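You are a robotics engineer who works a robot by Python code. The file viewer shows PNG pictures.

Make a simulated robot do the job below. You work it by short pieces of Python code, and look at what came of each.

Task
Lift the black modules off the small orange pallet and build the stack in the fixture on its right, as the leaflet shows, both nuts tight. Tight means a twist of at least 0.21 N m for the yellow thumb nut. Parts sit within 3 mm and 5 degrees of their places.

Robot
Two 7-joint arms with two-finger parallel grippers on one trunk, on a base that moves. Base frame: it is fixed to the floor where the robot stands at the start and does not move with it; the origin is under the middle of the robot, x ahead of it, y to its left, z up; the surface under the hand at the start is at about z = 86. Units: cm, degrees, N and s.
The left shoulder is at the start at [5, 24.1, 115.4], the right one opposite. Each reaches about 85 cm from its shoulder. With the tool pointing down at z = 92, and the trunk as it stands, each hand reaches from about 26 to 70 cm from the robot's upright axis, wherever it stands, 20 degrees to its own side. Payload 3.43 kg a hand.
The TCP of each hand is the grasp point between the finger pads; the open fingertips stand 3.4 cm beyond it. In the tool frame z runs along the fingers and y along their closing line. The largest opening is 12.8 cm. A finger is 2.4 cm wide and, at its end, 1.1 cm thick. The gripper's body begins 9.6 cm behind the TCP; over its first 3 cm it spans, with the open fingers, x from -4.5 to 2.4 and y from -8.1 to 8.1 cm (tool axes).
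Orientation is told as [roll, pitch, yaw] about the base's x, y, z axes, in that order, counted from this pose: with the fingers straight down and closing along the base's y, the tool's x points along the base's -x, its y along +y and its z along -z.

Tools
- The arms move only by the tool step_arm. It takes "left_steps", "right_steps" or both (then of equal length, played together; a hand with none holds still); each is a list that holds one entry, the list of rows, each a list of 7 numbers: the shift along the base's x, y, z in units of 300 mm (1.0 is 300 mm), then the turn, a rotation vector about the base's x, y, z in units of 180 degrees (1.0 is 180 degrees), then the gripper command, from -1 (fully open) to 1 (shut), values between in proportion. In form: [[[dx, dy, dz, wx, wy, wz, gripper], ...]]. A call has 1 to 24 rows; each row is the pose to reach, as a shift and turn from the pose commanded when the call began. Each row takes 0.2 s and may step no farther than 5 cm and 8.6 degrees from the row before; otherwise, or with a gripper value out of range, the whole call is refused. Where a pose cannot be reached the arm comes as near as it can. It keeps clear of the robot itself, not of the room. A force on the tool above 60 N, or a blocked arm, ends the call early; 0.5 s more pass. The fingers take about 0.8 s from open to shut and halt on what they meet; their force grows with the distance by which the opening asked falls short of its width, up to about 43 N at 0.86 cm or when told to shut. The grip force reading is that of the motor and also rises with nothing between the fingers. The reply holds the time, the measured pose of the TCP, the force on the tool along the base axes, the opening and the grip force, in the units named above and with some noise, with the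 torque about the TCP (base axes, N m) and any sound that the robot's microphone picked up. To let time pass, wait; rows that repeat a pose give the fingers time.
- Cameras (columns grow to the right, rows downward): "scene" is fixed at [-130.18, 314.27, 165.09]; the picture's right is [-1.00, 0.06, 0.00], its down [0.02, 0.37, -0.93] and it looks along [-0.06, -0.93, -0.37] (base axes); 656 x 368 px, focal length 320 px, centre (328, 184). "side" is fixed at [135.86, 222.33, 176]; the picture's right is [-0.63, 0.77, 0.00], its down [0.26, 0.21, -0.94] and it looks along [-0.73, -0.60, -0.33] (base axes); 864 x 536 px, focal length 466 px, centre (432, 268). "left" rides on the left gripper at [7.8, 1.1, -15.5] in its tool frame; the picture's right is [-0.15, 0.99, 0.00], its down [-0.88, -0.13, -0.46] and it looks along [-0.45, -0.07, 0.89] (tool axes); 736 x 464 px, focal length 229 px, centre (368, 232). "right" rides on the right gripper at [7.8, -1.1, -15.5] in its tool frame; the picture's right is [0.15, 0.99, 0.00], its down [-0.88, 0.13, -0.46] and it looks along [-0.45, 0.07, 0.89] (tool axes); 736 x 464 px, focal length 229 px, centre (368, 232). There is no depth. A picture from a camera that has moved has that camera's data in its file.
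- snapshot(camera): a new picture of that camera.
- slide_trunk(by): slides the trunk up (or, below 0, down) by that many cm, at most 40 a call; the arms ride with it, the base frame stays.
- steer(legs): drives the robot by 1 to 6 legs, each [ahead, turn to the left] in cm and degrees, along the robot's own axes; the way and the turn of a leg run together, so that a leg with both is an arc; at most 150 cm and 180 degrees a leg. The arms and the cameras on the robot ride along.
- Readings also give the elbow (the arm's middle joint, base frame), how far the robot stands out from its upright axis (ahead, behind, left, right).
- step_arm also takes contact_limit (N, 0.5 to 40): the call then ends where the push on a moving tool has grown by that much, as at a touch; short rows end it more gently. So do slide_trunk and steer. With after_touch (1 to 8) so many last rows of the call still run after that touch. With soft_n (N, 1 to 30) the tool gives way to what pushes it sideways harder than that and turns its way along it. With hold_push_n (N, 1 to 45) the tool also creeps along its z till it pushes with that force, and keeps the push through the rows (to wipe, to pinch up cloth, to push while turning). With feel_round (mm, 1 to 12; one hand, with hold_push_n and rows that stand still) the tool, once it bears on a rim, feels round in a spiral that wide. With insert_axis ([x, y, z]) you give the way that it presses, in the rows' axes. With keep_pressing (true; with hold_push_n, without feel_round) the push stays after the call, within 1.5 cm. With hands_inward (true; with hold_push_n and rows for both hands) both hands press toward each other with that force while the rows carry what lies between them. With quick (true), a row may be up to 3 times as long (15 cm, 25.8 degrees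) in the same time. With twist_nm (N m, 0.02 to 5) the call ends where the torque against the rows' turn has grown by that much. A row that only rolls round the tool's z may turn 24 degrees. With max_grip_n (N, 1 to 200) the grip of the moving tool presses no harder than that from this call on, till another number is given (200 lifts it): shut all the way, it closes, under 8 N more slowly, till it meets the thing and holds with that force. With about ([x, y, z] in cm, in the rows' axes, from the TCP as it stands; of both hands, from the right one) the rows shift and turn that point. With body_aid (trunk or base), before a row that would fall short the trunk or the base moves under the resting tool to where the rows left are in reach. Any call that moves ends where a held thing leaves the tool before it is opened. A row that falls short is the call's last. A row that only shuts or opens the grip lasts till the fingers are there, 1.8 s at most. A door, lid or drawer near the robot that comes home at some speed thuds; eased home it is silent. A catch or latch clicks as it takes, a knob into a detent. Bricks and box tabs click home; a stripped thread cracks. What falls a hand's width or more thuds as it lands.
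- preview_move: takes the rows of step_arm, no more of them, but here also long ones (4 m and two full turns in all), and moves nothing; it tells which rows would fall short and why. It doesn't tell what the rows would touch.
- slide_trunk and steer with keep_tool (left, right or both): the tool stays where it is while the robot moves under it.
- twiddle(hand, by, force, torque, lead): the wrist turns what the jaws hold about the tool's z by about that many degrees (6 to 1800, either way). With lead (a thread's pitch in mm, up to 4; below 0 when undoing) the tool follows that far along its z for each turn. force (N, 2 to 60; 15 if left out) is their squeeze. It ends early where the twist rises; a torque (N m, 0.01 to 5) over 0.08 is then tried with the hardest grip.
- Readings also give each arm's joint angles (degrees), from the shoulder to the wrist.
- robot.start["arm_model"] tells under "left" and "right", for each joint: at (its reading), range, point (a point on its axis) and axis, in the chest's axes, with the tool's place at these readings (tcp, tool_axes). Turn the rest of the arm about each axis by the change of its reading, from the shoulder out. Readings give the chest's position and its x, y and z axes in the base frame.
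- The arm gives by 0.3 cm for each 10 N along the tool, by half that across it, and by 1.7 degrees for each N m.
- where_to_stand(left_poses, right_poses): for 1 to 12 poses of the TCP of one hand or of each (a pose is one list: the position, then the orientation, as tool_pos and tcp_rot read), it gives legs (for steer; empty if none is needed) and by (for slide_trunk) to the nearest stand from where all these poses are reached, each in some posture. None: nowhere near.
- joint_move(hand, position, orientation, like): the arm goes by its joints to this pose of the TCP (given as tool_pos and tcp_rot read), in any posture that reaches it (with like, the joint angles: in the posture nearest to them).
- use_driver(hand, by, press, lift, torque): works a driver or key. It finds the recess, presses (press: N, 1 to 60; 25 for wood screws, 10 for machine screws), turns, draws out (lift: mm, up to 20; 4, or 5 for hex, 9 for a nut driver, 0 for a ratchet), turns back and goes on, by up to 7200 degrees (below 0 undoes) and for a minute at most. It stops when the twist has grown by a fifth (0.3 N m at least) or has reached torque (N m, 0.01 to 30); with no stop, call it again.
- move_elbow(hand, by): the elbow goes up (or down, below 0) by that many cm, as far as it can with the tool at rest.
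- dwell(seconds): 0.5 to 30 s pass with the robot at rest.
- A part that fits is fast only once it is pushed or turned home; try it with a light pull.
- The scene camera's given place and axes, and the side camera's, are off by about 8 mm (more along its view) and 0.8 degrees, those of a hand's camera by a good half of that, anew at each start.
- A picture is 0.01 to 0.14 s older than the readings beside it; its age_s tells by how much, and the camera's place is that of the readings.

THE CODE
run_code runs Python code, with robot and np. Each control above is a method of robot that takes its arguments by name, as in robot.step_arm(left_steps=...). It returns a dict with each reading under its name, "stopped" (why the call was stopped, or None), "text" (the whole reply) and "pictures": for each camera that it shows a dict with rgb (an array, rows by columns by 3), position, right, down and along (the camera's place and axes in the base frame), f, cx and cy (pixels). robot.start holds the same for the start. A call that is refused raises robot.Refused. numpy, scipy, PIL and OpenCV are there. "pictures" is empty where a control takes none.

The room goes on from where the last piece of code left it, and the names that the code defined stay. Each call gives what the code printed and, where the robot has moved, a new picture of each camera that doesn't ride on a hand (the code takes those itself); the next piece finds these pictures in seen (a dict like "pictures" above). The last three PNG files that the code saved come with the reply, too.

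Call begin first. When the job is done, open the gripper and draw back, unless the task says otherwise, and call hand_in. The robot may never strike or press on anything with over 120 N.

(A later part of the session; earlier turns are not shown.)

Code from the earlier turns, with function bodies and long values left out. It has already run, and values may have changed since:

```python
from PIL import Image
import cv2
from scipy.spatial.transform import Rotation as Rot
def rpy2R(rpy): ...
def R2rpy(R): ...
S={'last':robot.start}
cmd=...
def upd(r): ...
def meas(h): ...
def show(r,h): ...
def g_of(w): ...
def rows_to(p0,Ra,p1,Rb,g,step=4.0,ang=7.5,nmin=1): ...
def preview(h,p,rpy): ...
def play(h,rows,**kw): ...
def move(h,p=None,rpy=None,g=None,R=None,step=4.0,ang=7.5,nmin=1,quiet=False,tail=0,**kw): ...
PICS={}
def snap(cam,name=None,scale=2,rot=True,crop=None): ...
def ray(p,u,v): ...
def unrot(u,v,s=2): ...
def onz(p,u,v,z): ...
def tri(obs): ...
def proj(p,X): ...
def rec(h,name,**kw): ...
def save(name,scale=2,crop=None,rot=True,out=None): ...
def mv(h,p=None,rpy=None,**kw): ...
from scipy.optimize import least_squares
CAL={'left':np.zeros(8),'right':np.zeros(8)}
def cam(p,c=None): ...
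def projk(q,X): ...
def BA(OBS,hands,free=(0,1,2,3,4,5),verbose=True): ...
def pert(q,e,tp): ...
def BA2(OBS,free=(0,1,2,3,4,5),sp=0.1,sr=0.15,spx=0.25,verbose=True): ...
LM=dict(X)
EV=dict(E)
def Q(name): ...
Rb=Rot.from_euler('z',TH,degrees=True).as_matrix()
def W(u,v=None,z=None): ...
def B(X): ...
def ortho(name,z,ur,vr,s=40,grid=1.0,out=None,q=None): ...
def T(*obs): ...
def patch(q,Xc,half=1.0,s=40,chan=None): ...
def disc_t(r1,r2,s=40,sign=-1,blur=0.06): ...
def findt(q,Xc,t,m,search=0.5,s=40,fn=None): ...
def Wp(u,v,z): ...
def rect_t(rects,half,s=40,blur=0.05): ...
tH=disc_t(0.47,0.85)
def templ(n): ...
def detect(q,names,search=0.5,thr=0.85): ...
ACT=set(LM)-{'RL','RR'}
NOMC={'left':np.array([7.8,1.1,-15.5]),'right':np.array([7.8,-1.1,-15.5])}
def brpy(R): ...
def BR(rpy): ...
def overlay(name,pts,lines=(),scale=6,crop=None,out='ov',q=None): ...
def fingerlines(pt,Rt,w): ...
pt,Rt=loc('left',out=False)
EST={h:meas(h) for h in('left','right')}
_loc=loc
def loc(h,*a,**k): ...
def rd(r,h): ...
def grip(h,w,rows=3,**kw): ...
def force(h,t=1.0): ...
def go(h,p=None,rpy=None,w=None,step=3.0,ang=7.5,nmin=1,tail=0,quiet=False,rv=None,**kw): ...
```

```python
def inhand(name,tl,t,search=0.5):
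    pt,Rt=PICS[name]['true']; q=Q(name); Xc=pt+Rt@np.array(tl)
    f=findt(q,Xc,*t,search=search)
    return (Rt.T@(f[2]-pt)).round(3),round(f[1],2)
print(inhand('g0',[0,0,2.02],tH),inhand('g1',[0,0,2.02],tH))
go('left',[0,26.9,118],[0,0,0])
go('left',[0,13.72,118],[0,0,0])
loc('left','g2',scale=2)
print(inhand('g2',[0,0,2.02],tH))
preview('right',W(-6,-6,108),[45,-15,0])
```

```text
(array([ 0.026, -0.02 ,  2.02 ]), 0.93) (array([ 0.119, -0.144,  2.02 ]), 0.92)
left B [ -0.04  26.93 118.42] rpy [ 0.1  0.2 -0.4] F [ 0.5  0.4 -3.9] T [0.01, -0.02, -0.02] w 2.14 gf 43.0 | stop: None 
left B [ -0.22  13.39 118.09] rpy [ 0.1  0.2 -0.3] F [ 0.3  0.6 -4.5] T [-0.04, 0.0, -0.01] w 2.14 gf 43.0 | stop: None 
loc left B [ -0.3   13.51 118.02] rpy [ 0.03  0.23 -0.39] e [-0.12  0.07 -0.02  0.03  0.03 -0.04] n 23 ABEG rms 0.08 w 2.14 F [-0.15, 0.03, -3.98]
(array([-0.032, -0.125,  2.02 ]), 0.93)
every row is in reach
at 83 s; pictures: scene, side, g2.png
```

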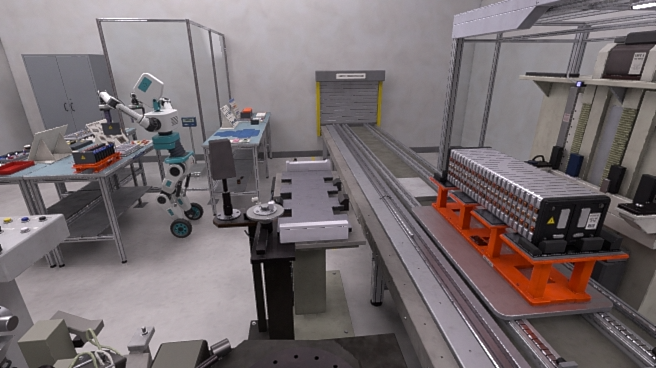

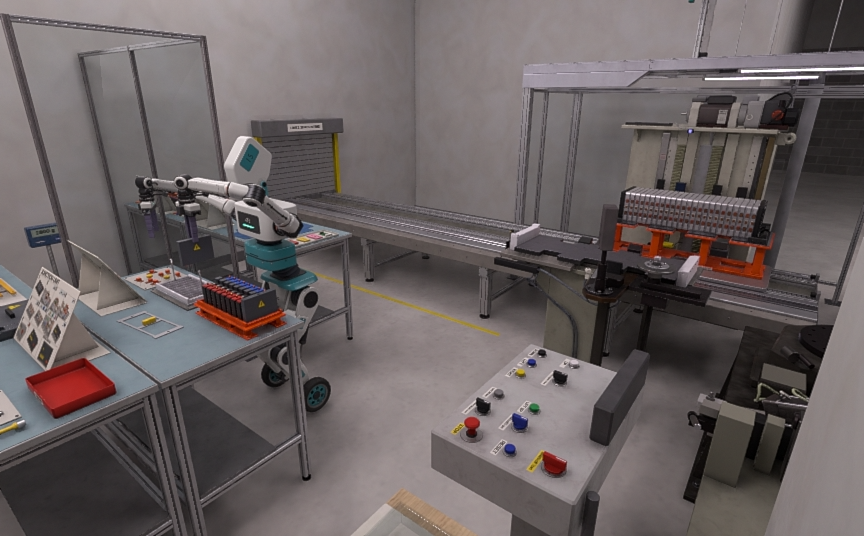

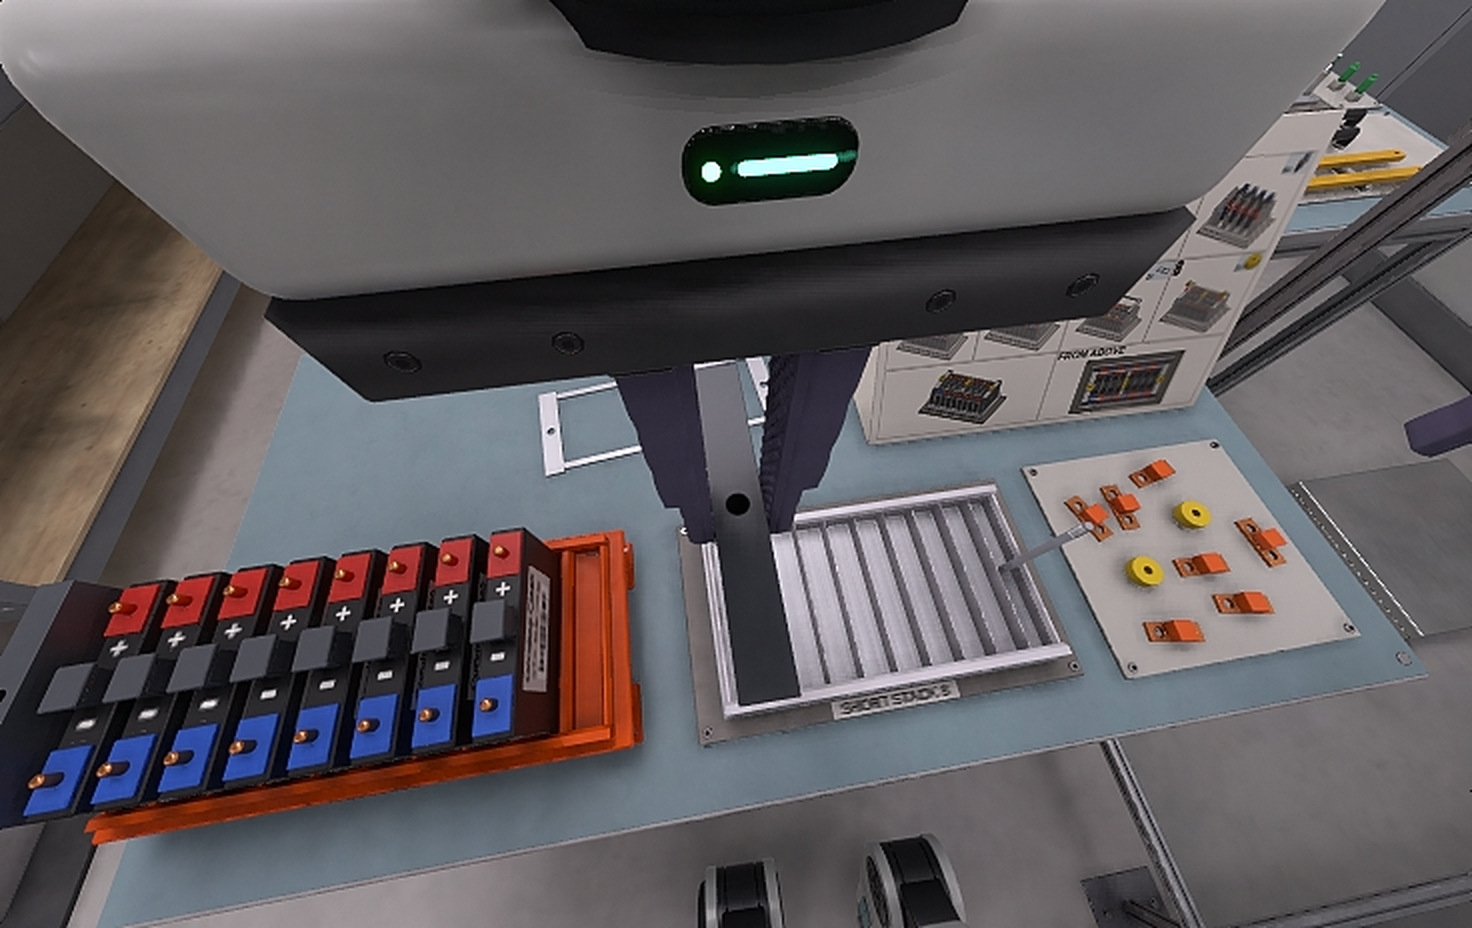

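```python
for n,p in PICS.items():
    if 'tool' in p:
        R=rpy2R(p['tool'][1]); Rc=np.stack([p['right'],p['down'],p['along']],1)
        print(n,(R.T@(p['position']-p['tool'][0])).round(2),Rot.from_matrix(R.T@Rc).as_rotvec(degrees=True).round(2))
```

```text
r1 [  8.14  -1.29 -15.53] [-22.33 -19.44  79.89]
r2 [  8.09  -1.32 -15.5 ] [-22.39 -19.19  80.06]
r3 [  7.85  -1.5  -15.59] [-22.49 -19.17  79.9 ]
r4 [  7.76  -1.39 -15.53] [-22.29 -19.29  79.95]
r5 [  7.41  -0.92 -15.54] [-22.36 -19.38  79.93]
r6 [  7.83  -1.11 -15.33] [-22.29 -19.17  79.93]
r7 [  7.9   -1.28 -15.57] [-22.32 -19.29  79.96]
l1 [  7.64   1.29 -15.37] [-20.08 -23.24  96.35]
l2 [  7.94   1.09 -15.53] [-19.94 -23.12  96.35]
l3 [  7.69   1.34 -15.36] [-20.14 -23.31  96.32]
l4 [  7.81   1.22 -15.54] [-20.05 -23.19  96.35]
l5 [  8.01   0.94 -15.46] [-20.16 -23.21  96.4 ]
l6 [  7.81   1.06 -15.58] [-20.06 -23.29  96.33]
l7 [  7.55   1.07 -15.4 ] [-20.17 -23.26  96.37]
l8 [  7.74   1.08 -15.42] [-20.19 -23.29  96.41]
cur [  7.59   1.19 -15.54] [-20.02 -23.25  96.29]
g0 [  7.57   1.13 -15.35] [-20.04 -23.13  96.51]
g1 [  7.8    1.01 -15.64] [-20.11 -23.13  96.47]
g2 [  7.61   1.02 -15.48] [-20.12 -23.21  96.26]
at 83 s; pictures: none, as the robot has not moved
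```

```python
HE={}
for h in('left','right'):
    Rs=[rpy2R(p['tool'][1]).T@np.stack([p['right'],p['down'],p['along']],1) for p in PICS.values() if p.get('hand')==h]
    Rn=Rot.from_matrix(np.array(Rs)).mean().as_matrix()
    HE[h]=[NOMC[h]+Rn@CAL[h][:3], Rn@Rot.from_rotvec(np.radians(CAL[h][3:6])).as_matrix()]
    print(h,HE[h][0].round(3),Rn.T.round(3).tolist())
def truetool(name):
    q=Q(name); h=PICS[name]['hand']; Rc=np.stack([q['right'],q['down'],q['along']],1)
    Rt=Rc@HE[h][1].T; return q['position']-Rt@HE[h][0],Rt
for n in ['l8','cur','g0','g1','g2']:
    PICS[n]['true']=truetool(n); pt,Rt=PICS[n]['true']
    print(n,B(pt).round(2),brpy(Rt).round(2),'reading-true',(B(PICS[n]['tool'][0])-B(pt)).round(2),inhand(n,[0,0,2.02],tH))
def loc(h,name='cur',quiet=False,**k):
    _loc(h,name,quiet=True,**k); p=PICS[name]
    pt,Rt=truetool(name); p['true']=(pt,Rt); EST[h]=(pt,Rt); d=S['last']
    o=detect(Q(name),sorted(k.get('names') or ACT),search=0.15)
    if not quiet: print('loc',h,'B',B(pt).round(2),'rpy',brpy(Rt).round(2),'read-true',(B(p['tool'][0])-B(pt)).round(2),'n',len(o),''.join(k for k in o if len(k)==1),'w',p['w'],'F',(np.array(d[h+'_mean force'])@Rb).round(1))
    return B(pt)
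pt,Rt=PICS['g2']['true']
overlay('g2',[pt],fingerlines(pt,Rt,2.14),scale=8)
```

```text
left [  7.519   1.093 -15.882] [[-0.146, 0.989, -0.001], [-0.88, -0.13, -0.456], [-0.451, -0.066, 0.89]]
right [  7.81   -1.243 -15.28 ] [[0.146, 0.989, -0.0], [-0.88, 0.13, -0.456], [-0.451, 0.067, 0.89]]
Traceback (most recent call last):
  File "code24", line 13, in <module>
    print(n,B(pt).round(2),brpy(Rt).round(2),'reading-true',(B(PICS[n]['tool'][0])-B(pt)).round(2),inhand(n,[0,0,2.02],tH))
                                                                                                   ~~~~~~^^^^^^^^^^^^^^^^^
  File "code22", line 5, in inhand
    return (Rt.T@(f[2]-pt)).round(3),round(f[1],2)
                  ~^^^
TypeError: 'NoneType' object is not subscriptable
at 83 s; pictures: none, as the robot has not moved
```

```python
def inhand(name,tl,t,search=0.5):
    pt,Rt=PICS[name]['true']; q=Q(name); Xc=pt+Rt@np.array(tl)
    f=findt(q,Xc,*t,search=search)
    return None if f is None else ((Rt.T@(f[2]-pt)).round(3),round(f[1],2))
for n in ['l8','cur','g0','g1','g2']:
    PICS[n]['true']=truetool(n); pt,Rt=PICS[n]['true']
    print(n,B(pt).round(2),brpy(Rt).round(2),'reading-true',(B(PICS[n]['tool'][0])-B(pt)).round(2),inhand(n,[0,0,2.02],tH))
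def loc(h,name='cur',quiet=False,**k):
    _loc(h,name,quiet=True,**k); p=PICS[name]
    pt,Rt=truetool(name); p['true']=(pt,Rt); EST[h]=(pt,Rt); d=S['last']
    o=detect(Q(name),sorted(k.get('names') or ACT),search=0.15)
    if not quiet: print('loc',h,'B',B(pt).round(2),'rpy',brpy(Rt).round(2),'read-true',(B(p['tool'][0])-B(pt)).round(2),'n',len(o),''.join(k for k in o if len(k)==1),'w',p['w'],'F',(np.array(d[h+'_mean force'])@Rb).round(1))
    return B(pt)
pt,Rt=PICS['g2']['true']
overlay('g2',[pt],fingerlines(pt,Rt,2.14),scale=8)
```

```text
l8 [  0.32  26.79 109.92] [-0.04 -0.2   0.06] reading-true [-0.07  0.08  0.05] None
cur [  0.22  26.96 102.99] [-0.37  0.01  0.02] reading-true [-0.09 -0.04 -0.09] (array([ 0.094, -0.021,  2.02 ]), 0.94)
g0 [  0.24  27.01 103.07] [ 0.16 -0.07  0.06] reading-true [-0.11 -0.06  0.12] (array([ 0.162, -0.062,  2.02 ]), 0.92)
g1 [  0.27  27.01 106.85] [ 0.13 -0.08  0.04] reading-true [-0.01  0.06 -0.04] (array([ 0.161, -0.062,  2.02 ]), 0.92)
g2 [ -0.1   13.45 118.01] [ 0.03  0.21 -0.28] reading-true [-0.08 -0.01  0.03] (array([ 0.162, -0.062,  2.021]), 0.93)
at 83 s; pictures: ov.png
```

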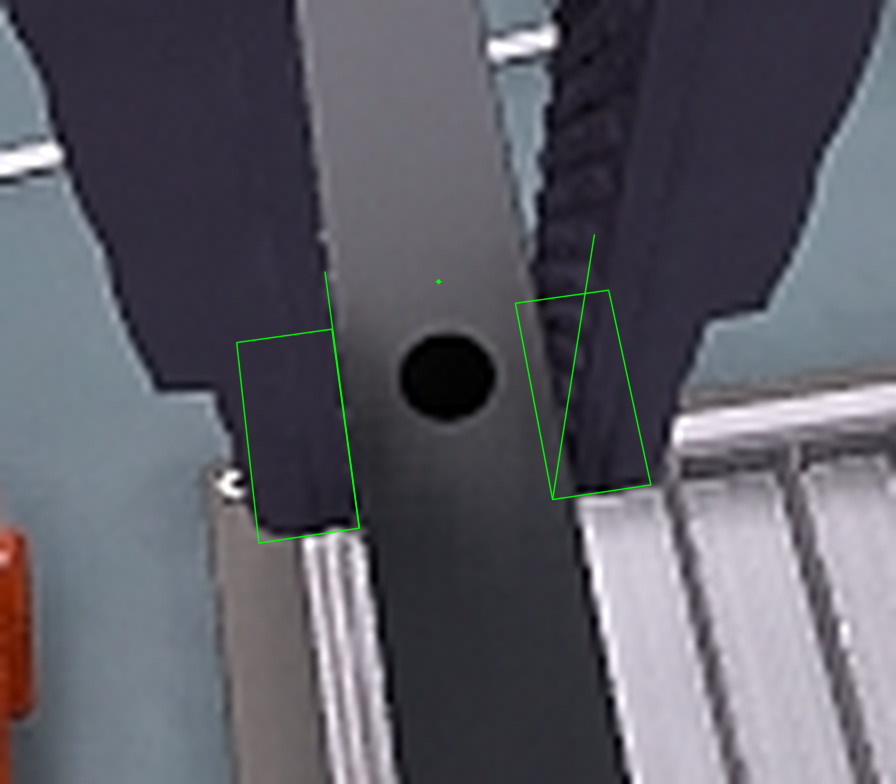

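```python
HE['left'][0][1]+=0.055
def servo(h,p,rpy,tol=0.04,tolr=0.15,n=5,name='cur',pt_tool=None,**k):
    # brings tool point pt_tool (default TCP) to p (bench frame)
    off=np.zeros(3) if pt_tool is None else np.array(pt_tool,float)
    tgt=B(W(p)-BR(rpy)@off)
    for i in range(n+1):
        loc(h,name,quiet=True,out=False,**k)
        pt,Rt=EST[h]; cur=B(pt+Rt@off); er=cur-np.array(p); ea=Rot.from_matrix(Rb.T@Rt@BR(rpy).T@Rb).as_rotvec(degrees=True)
        print('  servo',i,'err',er.round(2),'ang',ea.round(2))
        if (np.abs(er[:2]).max()<tol and abs(er[2])<0.25 and np.abs(ea).max()<tolr) or i==n: break
        go(h,tgt,rpy,quiet=True,nmin=2)
    return er
hb=[0.226+0.014,0.0,13.06]
servo('left',[0.01,13.72,102.3],[0.05,-0.07,0],pt_tool=hb,tolr=0.3)
```

```text
servo 0 err [-0.4  -0.32  2.65] ang [-0.02  0.29 -0.27]
  servo 1 err [-0.12  0.12  0.15] ang [-0.03  0.29 -0.27]
  servo 2 err [ 0.12  0.06 -0.04] ang [-0.08 -0.21  0.23]
  servo 3 err [ 0.04 -0.03  0.03] ang [-0.08 -0.22  0.23]
at 87 s; pictures: scene, side
```

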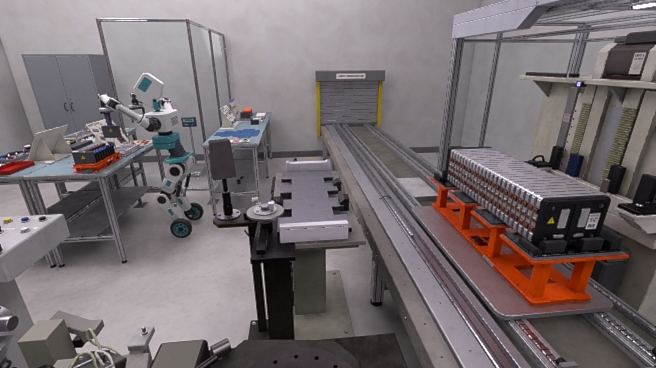

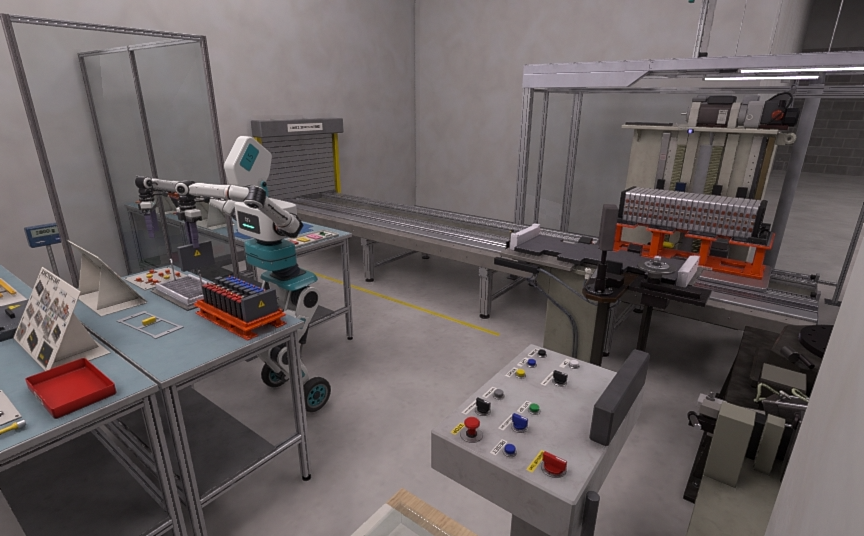

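```python
RC={'left':BR([0.05,-0.07,0]),'right':EST['right'][1]}
_go=go
def go(h,p=None,rpy=None,**kw):
    R1=RC[h] if rpy is None else BR(rpy)
    rv=kw.pop('rv',None)
    if rv is None: rv=Rot.from_matrix(R1@RC[h].T).as_rotvec()
    Rest=EST[h][1]
    r=_go(h,p,rpy,rv=rv,**kw)
    if r['stopped'] and np.linalg.norm(rv)>1e-3 or 'soft_n' in kw: RC[h]=meas(h)[1]
    else: RC[h]=R1
    return r
b=B(EST['left'][0]); print(b)
r=go('left',[None,None,b[2]-4.0],step=0.25,contact_limit=3)
loc('left',scale=3,crop=(180,40,560,300))
```

```text
[  0.22097047  13.69654418 115.38770738]
left B [  0.18  13.87 111.42] rpy [-0.  -0.3  0.3] F [ 0.1  0.1 -4.2] T [0.01, 0.04, 0.0] w 2.14 gf 42.9 | stop: None 
loc left B [  0.19  13.77 111.41] rpy [-0.03 -0.28  0.24] read-true [-0.    0.11  0.04] n 21 ABCEG w 2.14 F [ 0.3 -0.1 -3.9]
at 91 s; pictures: scene, side, cur.png
```

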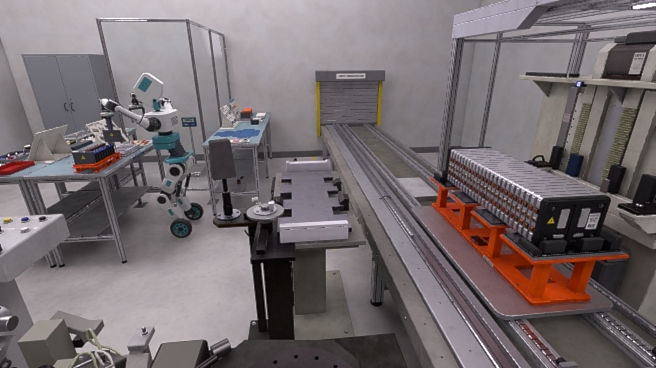

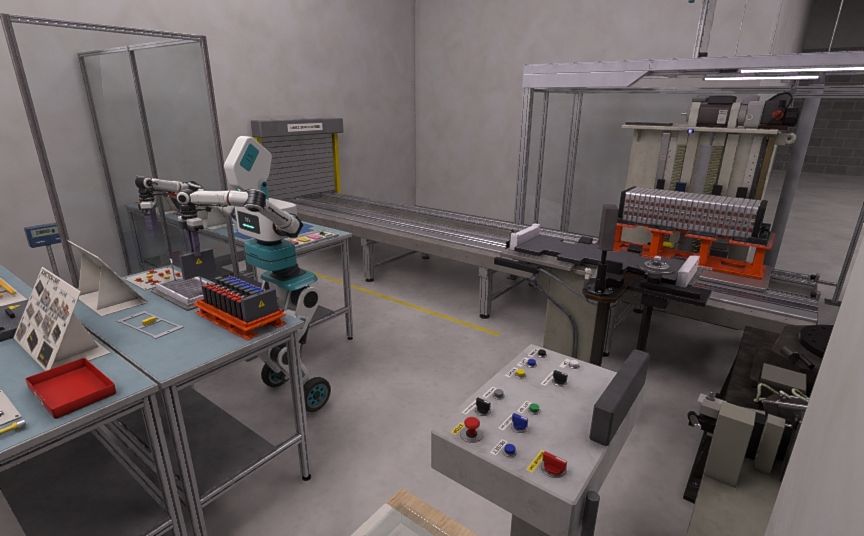

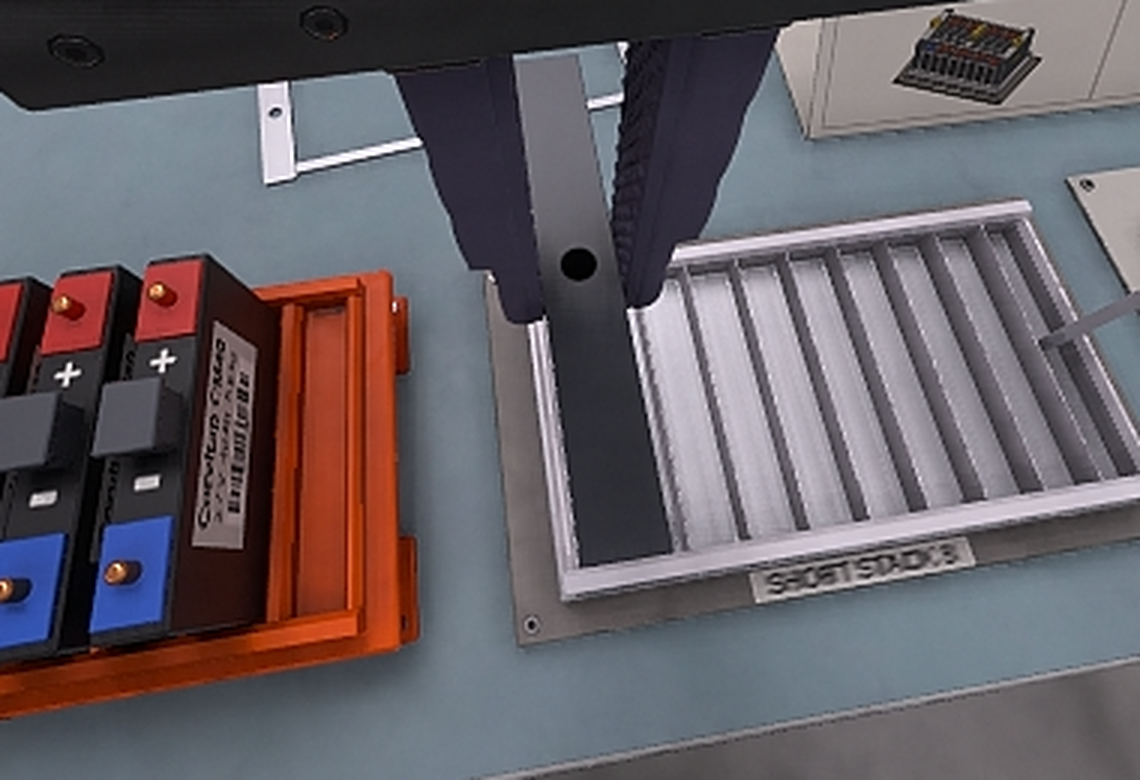

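```python
for z in [108,105,102.5]:
    r=go('left',[0.22,13.73,z],step=0.4,contact_limit=4)
    loc('left',out=False)
    if r['stopped']: break
if not r['stopped']:
    r=go('left',[0.22,13.73,99.0],step=0.25,contact_limit=5)
loc('left',scale=3,crop=(180,40,560,300))
```

```text
left B [  0.19  13.66 107.97] rpy [-0.  -0.3  0.3] F [-0.1 -0.1 -3.5] T [-0.02, 0.01, -0.03] w 2.14 gf 42.9 | stop: None 
loc left B [  0.28  13.67 107.93] rpy [-0.02 -0.27  0.23] read-true [-0.07  0.   -0.01] n 17 ACEG w 2.14 F [-0.1  0.1 -3.4]
left B [  0.05  13.73 105.07] rpy [-0.  -0.3  0.3] F [-0.  -0.8 -3.8] T [0.02, -0.01, -0.02] w 2.14 gf 43.3 | stop: None 
loc left B [  0.14  13.65 105.02] rpy [ 0.01 -0.28  0.22] read-true [-0.09  0.08  0.07] n 16 ACDEG w 2.14 F [ 0.1 -0.1 -3.9]
left B [  0.29  13.85 102.54] rpy [-0.  -0.3  0.3] F [-0.4  0.5 -3.7] T [0.0, 0.07, 0.0] w 2.14 gf 42.8 | stop: None 
loc left B [  0.28  13.81 102.49] rpy [-0.04 -0.29  0.23] read-true [0.   0.04 0.07] n 14 ACDEG w 2.14 F [ 0.1 -0.8 -4.2]
left B [  0.2   13.72 100.5 ] rpy [ 0.  -0.2  0.3] F [-0.6  0.3 -2. ] T [0.03, -0.08, -0.04] w 2.15 gf 42.8 | stop: stopped in row 11 (left hand): the force on the tool changed by as much as was asked; the commanded pose now lies on the row's line, as far along as the tool got ["stopped in row 11 (left hand): the force on the tool changed by as much as was asked; the commanded pose now lies on the row's line, as far along as the tool got"]
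loc left B [  0.23  13.73 100.25] rpy [ 0.11 -0.13  0.21] read-true [-0.03 -0.    0.25] n 13 ACDEG w 2.15 F [-0.2  0.  -2.8]
at 101 s; pictures: scene, side, cur.png
```

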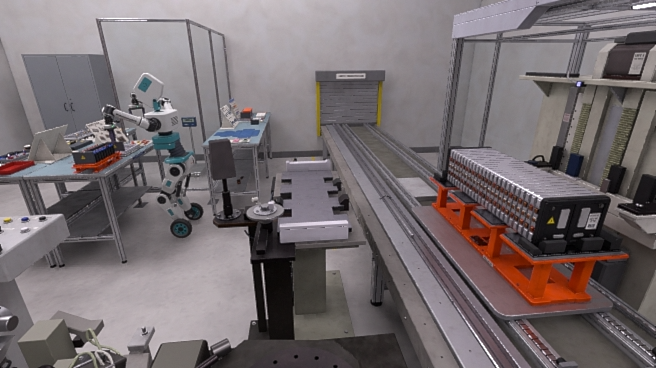

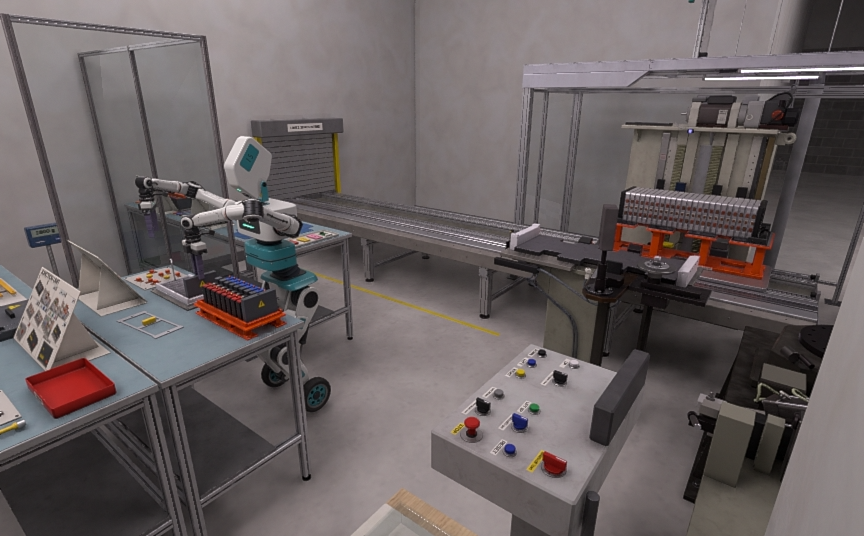

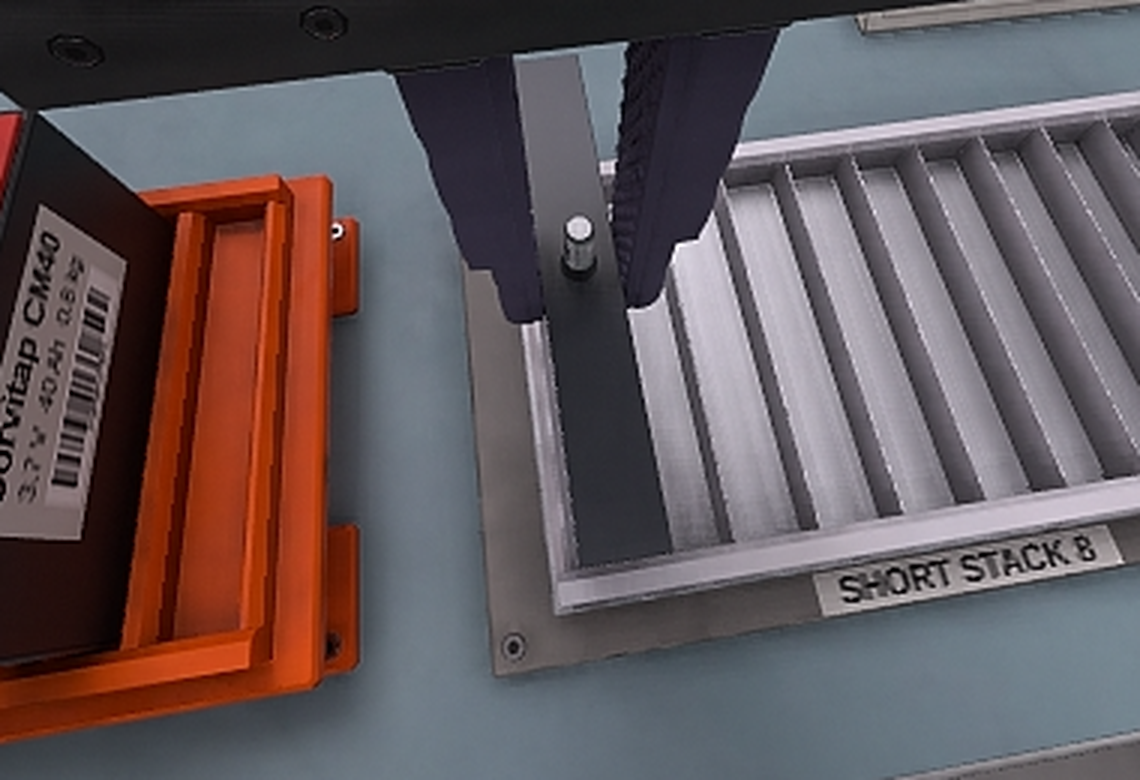

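```python
go('left',[None,None,100.05],step=0.1); force('left')
loc('left',out=False)
grip('left',2.9)
go('left',[None,None,108],step=1.5)
loc('left','e1',scale=2)
go('left',[0.03,61.2,108],[0,0,0],w=2.7)
servo('left',[0.04,61.22,105.5],[0,0,0],tolr=0.5,tol=0.07)
save('cur',scale=3,crop=(180,40,560,300))
print(S['last']['left_joint angles'],S['last']['left_elbow'])
```

```text
left B [  0.2   13.72 100.5 ] rpy [ 0.  -0.2  0.3] F [-1.   0.   0.4] T [0.05, -0.03, 0.05] w 2.15 gf 42.8 | stop: None 
left dwell B [  0.19  13.71 100.5 ] rpy [-0.  -0.3  0.3] F [-0.2 -0.2 -0.1] T [0.01, 0.23, 0.02] w 2.16 gf 43.2
loc left B [  0.22  13.72 100.25] rpy [ 0.11 -0.16  0.2 ] read-true [-0.03  0.    0.25] n 13 ACDEG w 2.16 F [-0.5 -0.   0. ]
left B [  0.17  13.77 100.3 ] rpy [-0.  -0.3  0.3] F [0.3 0.2 0.4] T [0.02, 0.0, 0.02] w 2.95 gf 0.1 | stop: None 
left B [  0.13  13.69 107.89] rpy [-0.  -0.3  0.3] F [-0.4 -0.1 -0.6] T [0.02, -0.01, 0.01] w 2.95 gf 0.0 | stop: None 
loc left B [  0.09  13.69 107.91] rpy [ 0.14 -0.15  0.21] read-true [-0.    0.02 -0.02] n 18 ACDEG w 2.95 F [-0.2  0.2 -0.1]
!! far from aim [  0.03  61.2  108.  ]
left B [  0.    54.96 107.88] rpy [0.1 0.1 0.2] F [-0.5  0.7  0.6] T [0.0, 0.0, -0.03] w 2.66 gf 0.1 | stop: None ['left hand out of reach, approached as far as the arm can: row 14 (row 14: joint 7 at its end (1 is at the shoulder); short by 0.5 cm and 0.0 degrees)']
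  servo 0 err [ 0.23 -6.34  2.29] ang [0.08 0.04 0.06]
!! far from aim [  0.04  61.22 105.5 ]
left B [ -0.05  55.21 107.74] rpy [ 0.1 -0.3  0.4] F [ 0.4 -0.8  0.1] T [-0.01, 0.03, -0.01] w 2.66 gf 0.0 | stop: None ['left hand out of reach, approached as far as the arm can: row 1 (row 1: joint 7 at its end (1 is at the shoulder); short by 1.8 cm and 0.0 degrees)']
  servo 1 err [ 0.18 -6.08  2.16] ang [ 0.11 -0.21  0.37]
!! far from aim [  0.04  61.22 105.5 ]
left B [  0.    55.47 107.68] rpy [ 0.1 -0.2  0.4] F [1.  0.4 0.2] T [0.03, 0.01, 0.02] w 2.66 gf 0.1 | stop: None ['left hand out of reach, approached as far as the arm can: row 1 (row 1: joint 7 at its end (1 is at the shoulder); short by 1.9 cm and 0.0 degrees)']
  servo 2 err [ 0.11 -5.76  2.  ] ang [ 0.13 -0.17  0.38]
!! far from aim [  0.04  61.22 105.5 ]
left B [  0.03  55.66 107.47] rpy [ 0.3 -0.2  0.8] F [ 0.1 -0.1  0.1] T [-0.02, 0.02, 0.01] w 2.66 gf 0.1 | stop: None ['left hand out of reach, approached as far as the arm can: row 1 (row 1: joint 7 at its end (1 is at the shoulder); short by 1.9 cm and 0.0 degrees)']
  servo 3 err [ 0.14 -5.56  1.91] ang [ 0.14 -0.15  0.88]
!! far from aim [  0.04  61.22 105.5 ]
left B [ -0.18  55.82 107.29] rpy [ 0.2 -0.2  1. ] F [ 0.1 -0.3  0.6] T [0.03, -0.01, -0.05] w 2.66 gf 0.1 | stop: None ['left hand out of reach, approached as far as the arm can: row 1 (row 1: joint 7 at its end (1 is at the shoulder); short by 2.8 cm and 0.0 degrees)']
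  servo 4 err [ 0.03 -5.44  1.79] ang [ 0.12 -0.22  0.87]
!! far from aim [  0.04  61.22 105.5 ]
left B [ -0.27  56.06 107.15] rpy [ 0.7 -0.4  1.2] F [-0.1  0.6 -0.6] T [0.0, -0.01, 0.0] w 2.66 gf 0.0 | stop: None ['left hand out of reach, approached as far as the arm can: row 1 (row 1: joint 7 at its end (1 is at the shoulder); short by 2.6 cm and 0.0 degrees)']
  servo 5 err [-0.04 -5.24  1.64] ang [ 0.49 -0.24  1.23]
[108.1, 68.8, -87.6, 73.3, -89.9, 110.1, -172.2] [17.29, 52.34, 120.34]
at 116 s; pictures: scene, side, e1.png, cur.png
```

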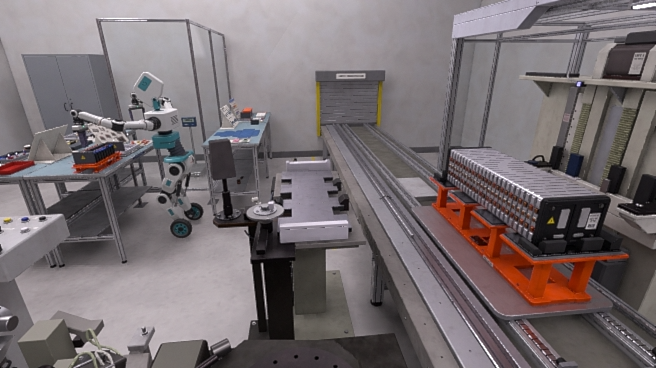

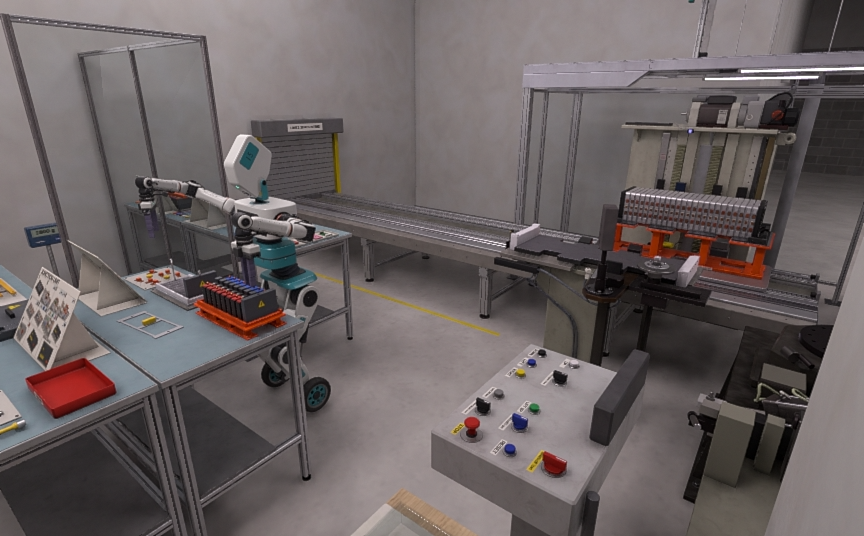

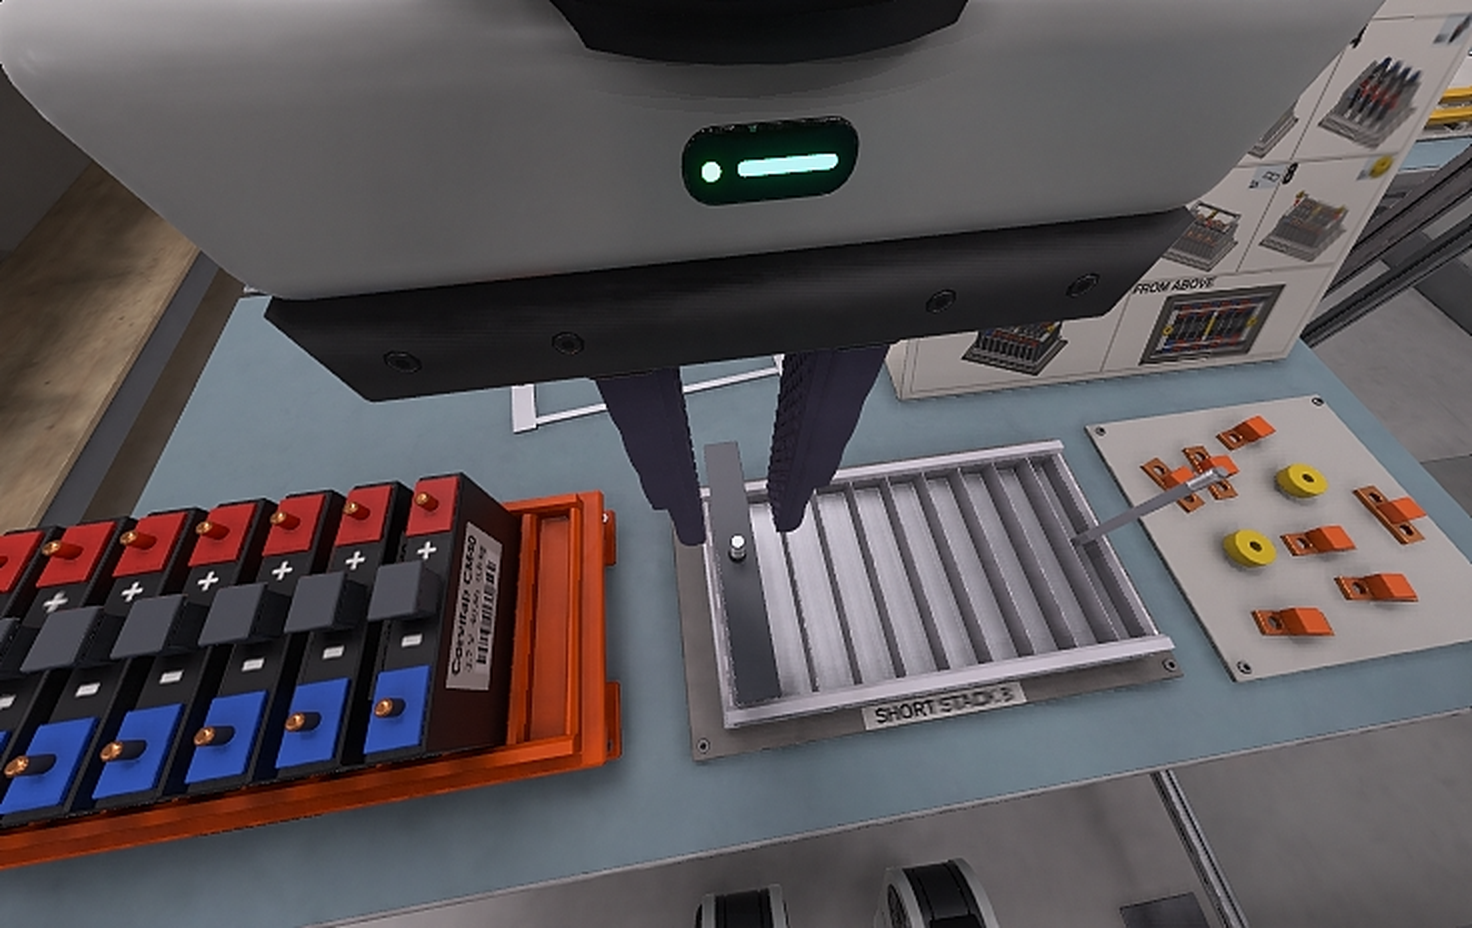

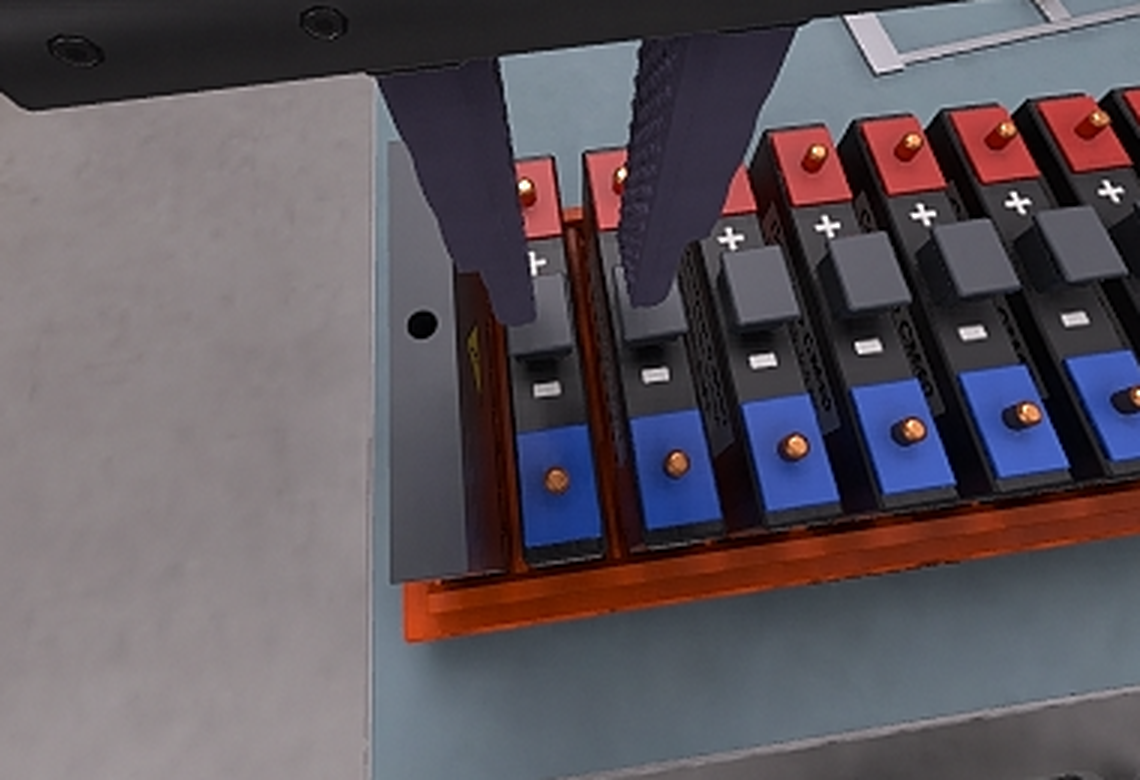

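```python
_go2=go
class Oops(Exception): pass
def go(h,p=None,rpy=None,**kw):
    r=_go2(h,p,rpy,**kw)
    if 'out of reach' in r['text']:
        EST[h]=meas(h); RC[h]=meas(h)[1]; raise Oops('out of reach')
    return r
def turn(h,p,yaw,**kw):
    # go to a yaw by the way that joint 7 allows (yaw is tracked unwrapped)
    y0=YAW[h]; n=int(np.ceil(abs(yaw-y0)/100)) or 1; b0=B(EST[h][0]); p=np.array([b0[i] if p[i] is None else p[i] for i in range(3)])
    for i in range(1,n+1):
        r=go(h,b0+(p-b0)*i/n,[0,0,y0+(yaw-y0)*i/n],quiet=i<n or kw.get('quiet',False),**{k:v for k,v in kw.items() if k!='quiet'})
        if r['stopped']: raise Oops('stopped')
        YAW[h]=y0+(yaw-y0)*i/n
    return r
YAW={'left':0,'right':-32}
EST['left']=meas('left'); RC['left']=meas('left')[1]
go('left',[0,53,110],[0,0,5])
turn('left',[0,55,110],180)
go('left',[0.03,61.2,108],[0,0,180])
servo('left',[0.04,61.22,105.5],[0,0,180],tolr=0.6,tol=0.07,n=3)
save('cur',scale=3,crop=(180,40,560,300))
print(S['last']['left_joint angles'],S['last']['left_elbow'])
```

```text
left B [ -0.06  52.89 110.26] rpy [-0.1 -0.3  5.1] F [0.3 0.5 0. ] T [0.01, -0.02, 0.0] w 2.66 gf 0.1 | stop: None 
left B [  0.11  54.92 110.14] rpy [  -0.3    0.2 -180. ] F [-0.4 -0.5  0.5] T [0.02, -0.01, 0.0] w 2.66 gf 0.1 | stop: None 
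left B [ -0.04  61.14 108.13] rpy [ -0.1   0.1 179.8] F [1.1 0.5 0.1] T [-0.02, 0.03, 0.01] w 2.66 gf 0.1 | stop: None 
  servo 0 err [0.12 0.02 2.57] ang [ 0.27 -0.3  -0.13]
  servo 1 err [-0.03 -0.03 -0.06] ang [ 0.26 -0.31 -0.13]
[110.7, 68.8, -93.6, 63.1, -90.7, 107.1, -4.3] [17.29, 52.07, 120.26]
at 126 s; pictures: scene, side, cur.png
```

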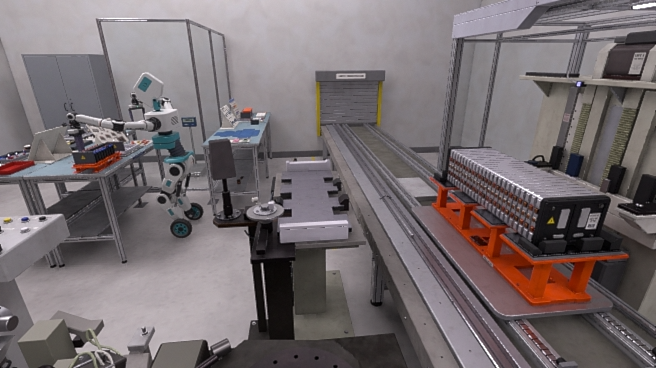

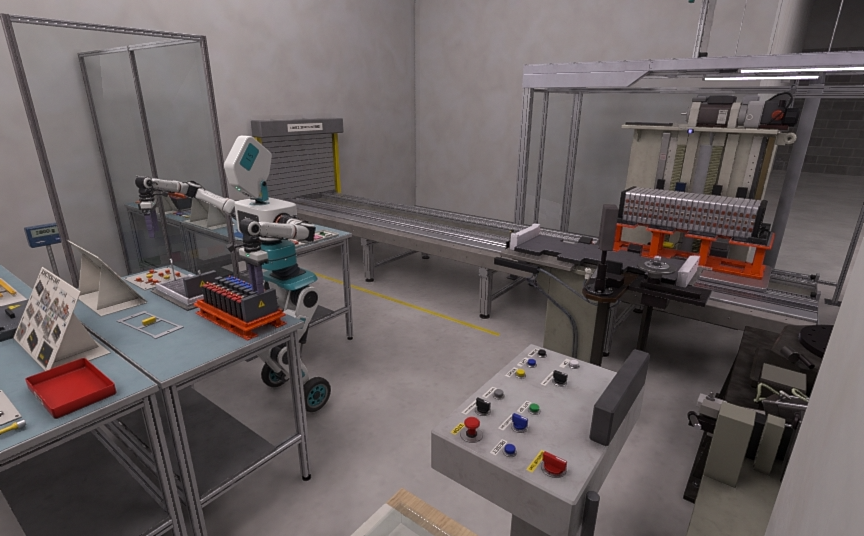

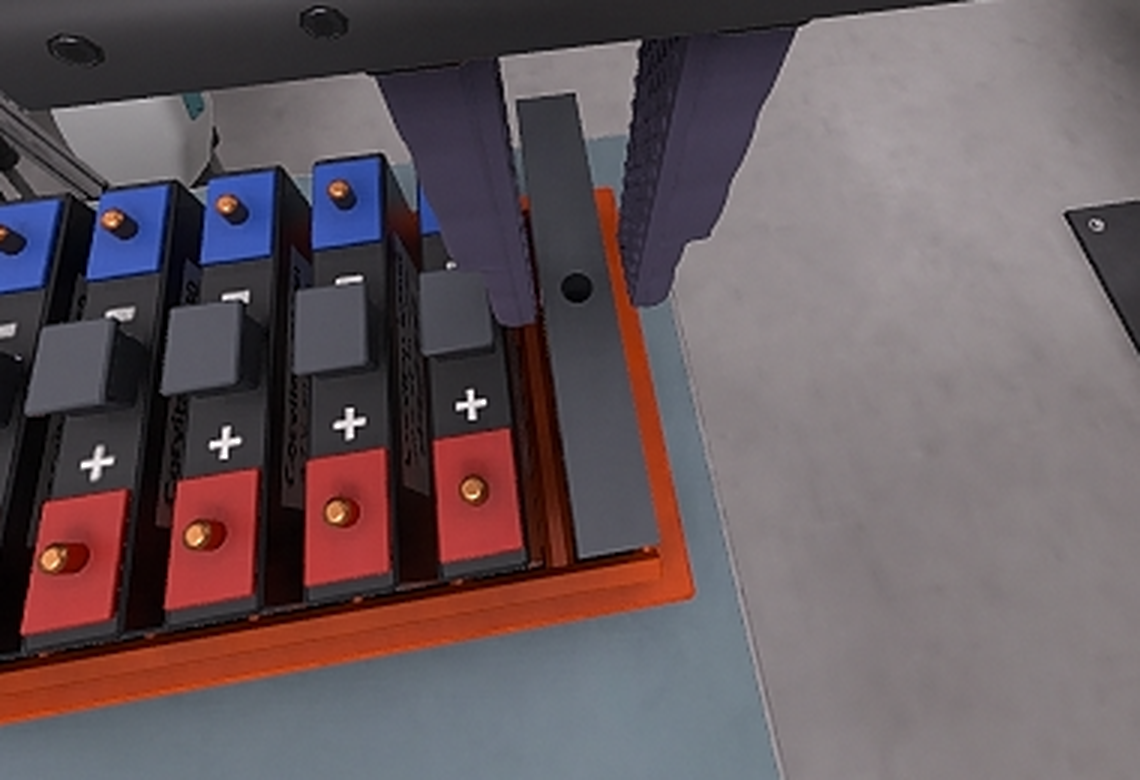

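```python
r=go('left',[0.04,61.23,103.05],step=0.5,contact_limit=4)
assert not r['stopped']
loc('left',out=False)
grip('left',0); ACT.discard('PL')
loc('left','g0',out=False)
pt,Rt=PICS['g0']['true']; dz=pt[2]-101.22; Rg=Rt.copy()
print(dz,inhand('g0',[0,0,dz],tH))
r=go('left',[None,None,107],step=0.4,contact_limit=15)
assert not r['stopped']
go('left',[None,None,118.5])
loc('left','g1',out=False); print(inhand('g1',[0,0,dz],tH))
def prev(h,wps):
    p0,Ra=EST[h][0],RC[h]; rows=[]; pl_,Rl=p0,Ra
    for p,rpy in wps:
        p1=W(p); R1=BR(rpy); rvv=Rot.from_matrix(R1@Rl.T).as_rotvec(); n=int(max(1,np.ceil(np.linalg.norm(p1-pl_)/12),np.ceil(np.degrees(np.linalg.norm(rvv))/45)))
        for i in range(1,n+1):
            pp=pl_+(p1-pl_)*i/n; RR=Rot.from_rotvec(rvv*i/n).as_matrix()@Rl
            rows.append(list((pp-p0)/30)+list(Rot.from_matrix(RR@Ra.T).as_rotvec()/np.pi)+[cmd[h]['g']])
        pl_,Rl=p1,R1
    print(len(rows),robot.preview_move(**{h+'_steps':[rows]})['text'])
prev('left',[([0,-13.72,118.5],[0,0,180]),([0,-13.72,100],[0,0,180])])
```

```text
left B [ -0.12  61.19 103.13] rpy [ -0.3   0.2 179.9] F [ 1.2 -0.5 -0.2] T [-0.02, -0.02, 0.01] w 2.66 gf 0.1 | stop: None 
loc left B [  0.04  61.18 103.1 ] rpy [ -0.32   0.3  179.89] read-true [-0.16  0.    0.06] n 11  w 2.66 F [-0.  -0.1 -0.3]
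left B [ -0.11  61.17 103.18] rpy [ -0.3   0.2 179.9] F [-0.  -0.2  0.1] T [-0.01, -0.01, -0.01] w 2.14 gf 42.8 | stop: None 
loc left B [  0.05  61.18 103.1 ] rpy [ -0.33   0.3  179.9 ] read-true [-0.15 -0.01  0.08] n 10  w 2.14 F [ 0.3 -0.1  0.2]
1.876006165426702 (array([0.004, 0.003, 1.876]), 0.92)
left B [ -0.05  61.24 107.1 ] rpy [ -0.2   0.2 179.9] F [-0.1 -0.1 -4. ] T [-0.02, 0.01, 0.04] w 2.14 gf 43.3 | stop: None 
left B [ -0.13  61.12 118.42] rpy [ -0.3   0.2 179.9] F [-0.  -1.  -4.4] T [0.02, -0.02, -0.02] w 2.14 gf 43.2 | stop: None 
loc left B [  0.12  61.23 118.4 ] rpy [ -0.21   0.23 179.88] read-true [-0.22 -0.1   0.03] n 18 GH w 2.14 F [ 0.3  0.5 -4. ]
(array([0.006, 0.006, 1.876]), 0.92)
9 left hand would fall short: row 7, 8, 9 (row 7: the arm would meet the robot's body; short by 10.7 cm and 0.0 degrees; no clear posture reaches the last pose from here; it does with the tool turned by [-10.0, -11.0, 0.0] degrees about the base axes; with body_aid the robot looks for a place from which the rows are in reach)
at 133 s; pictures: scene, side
```

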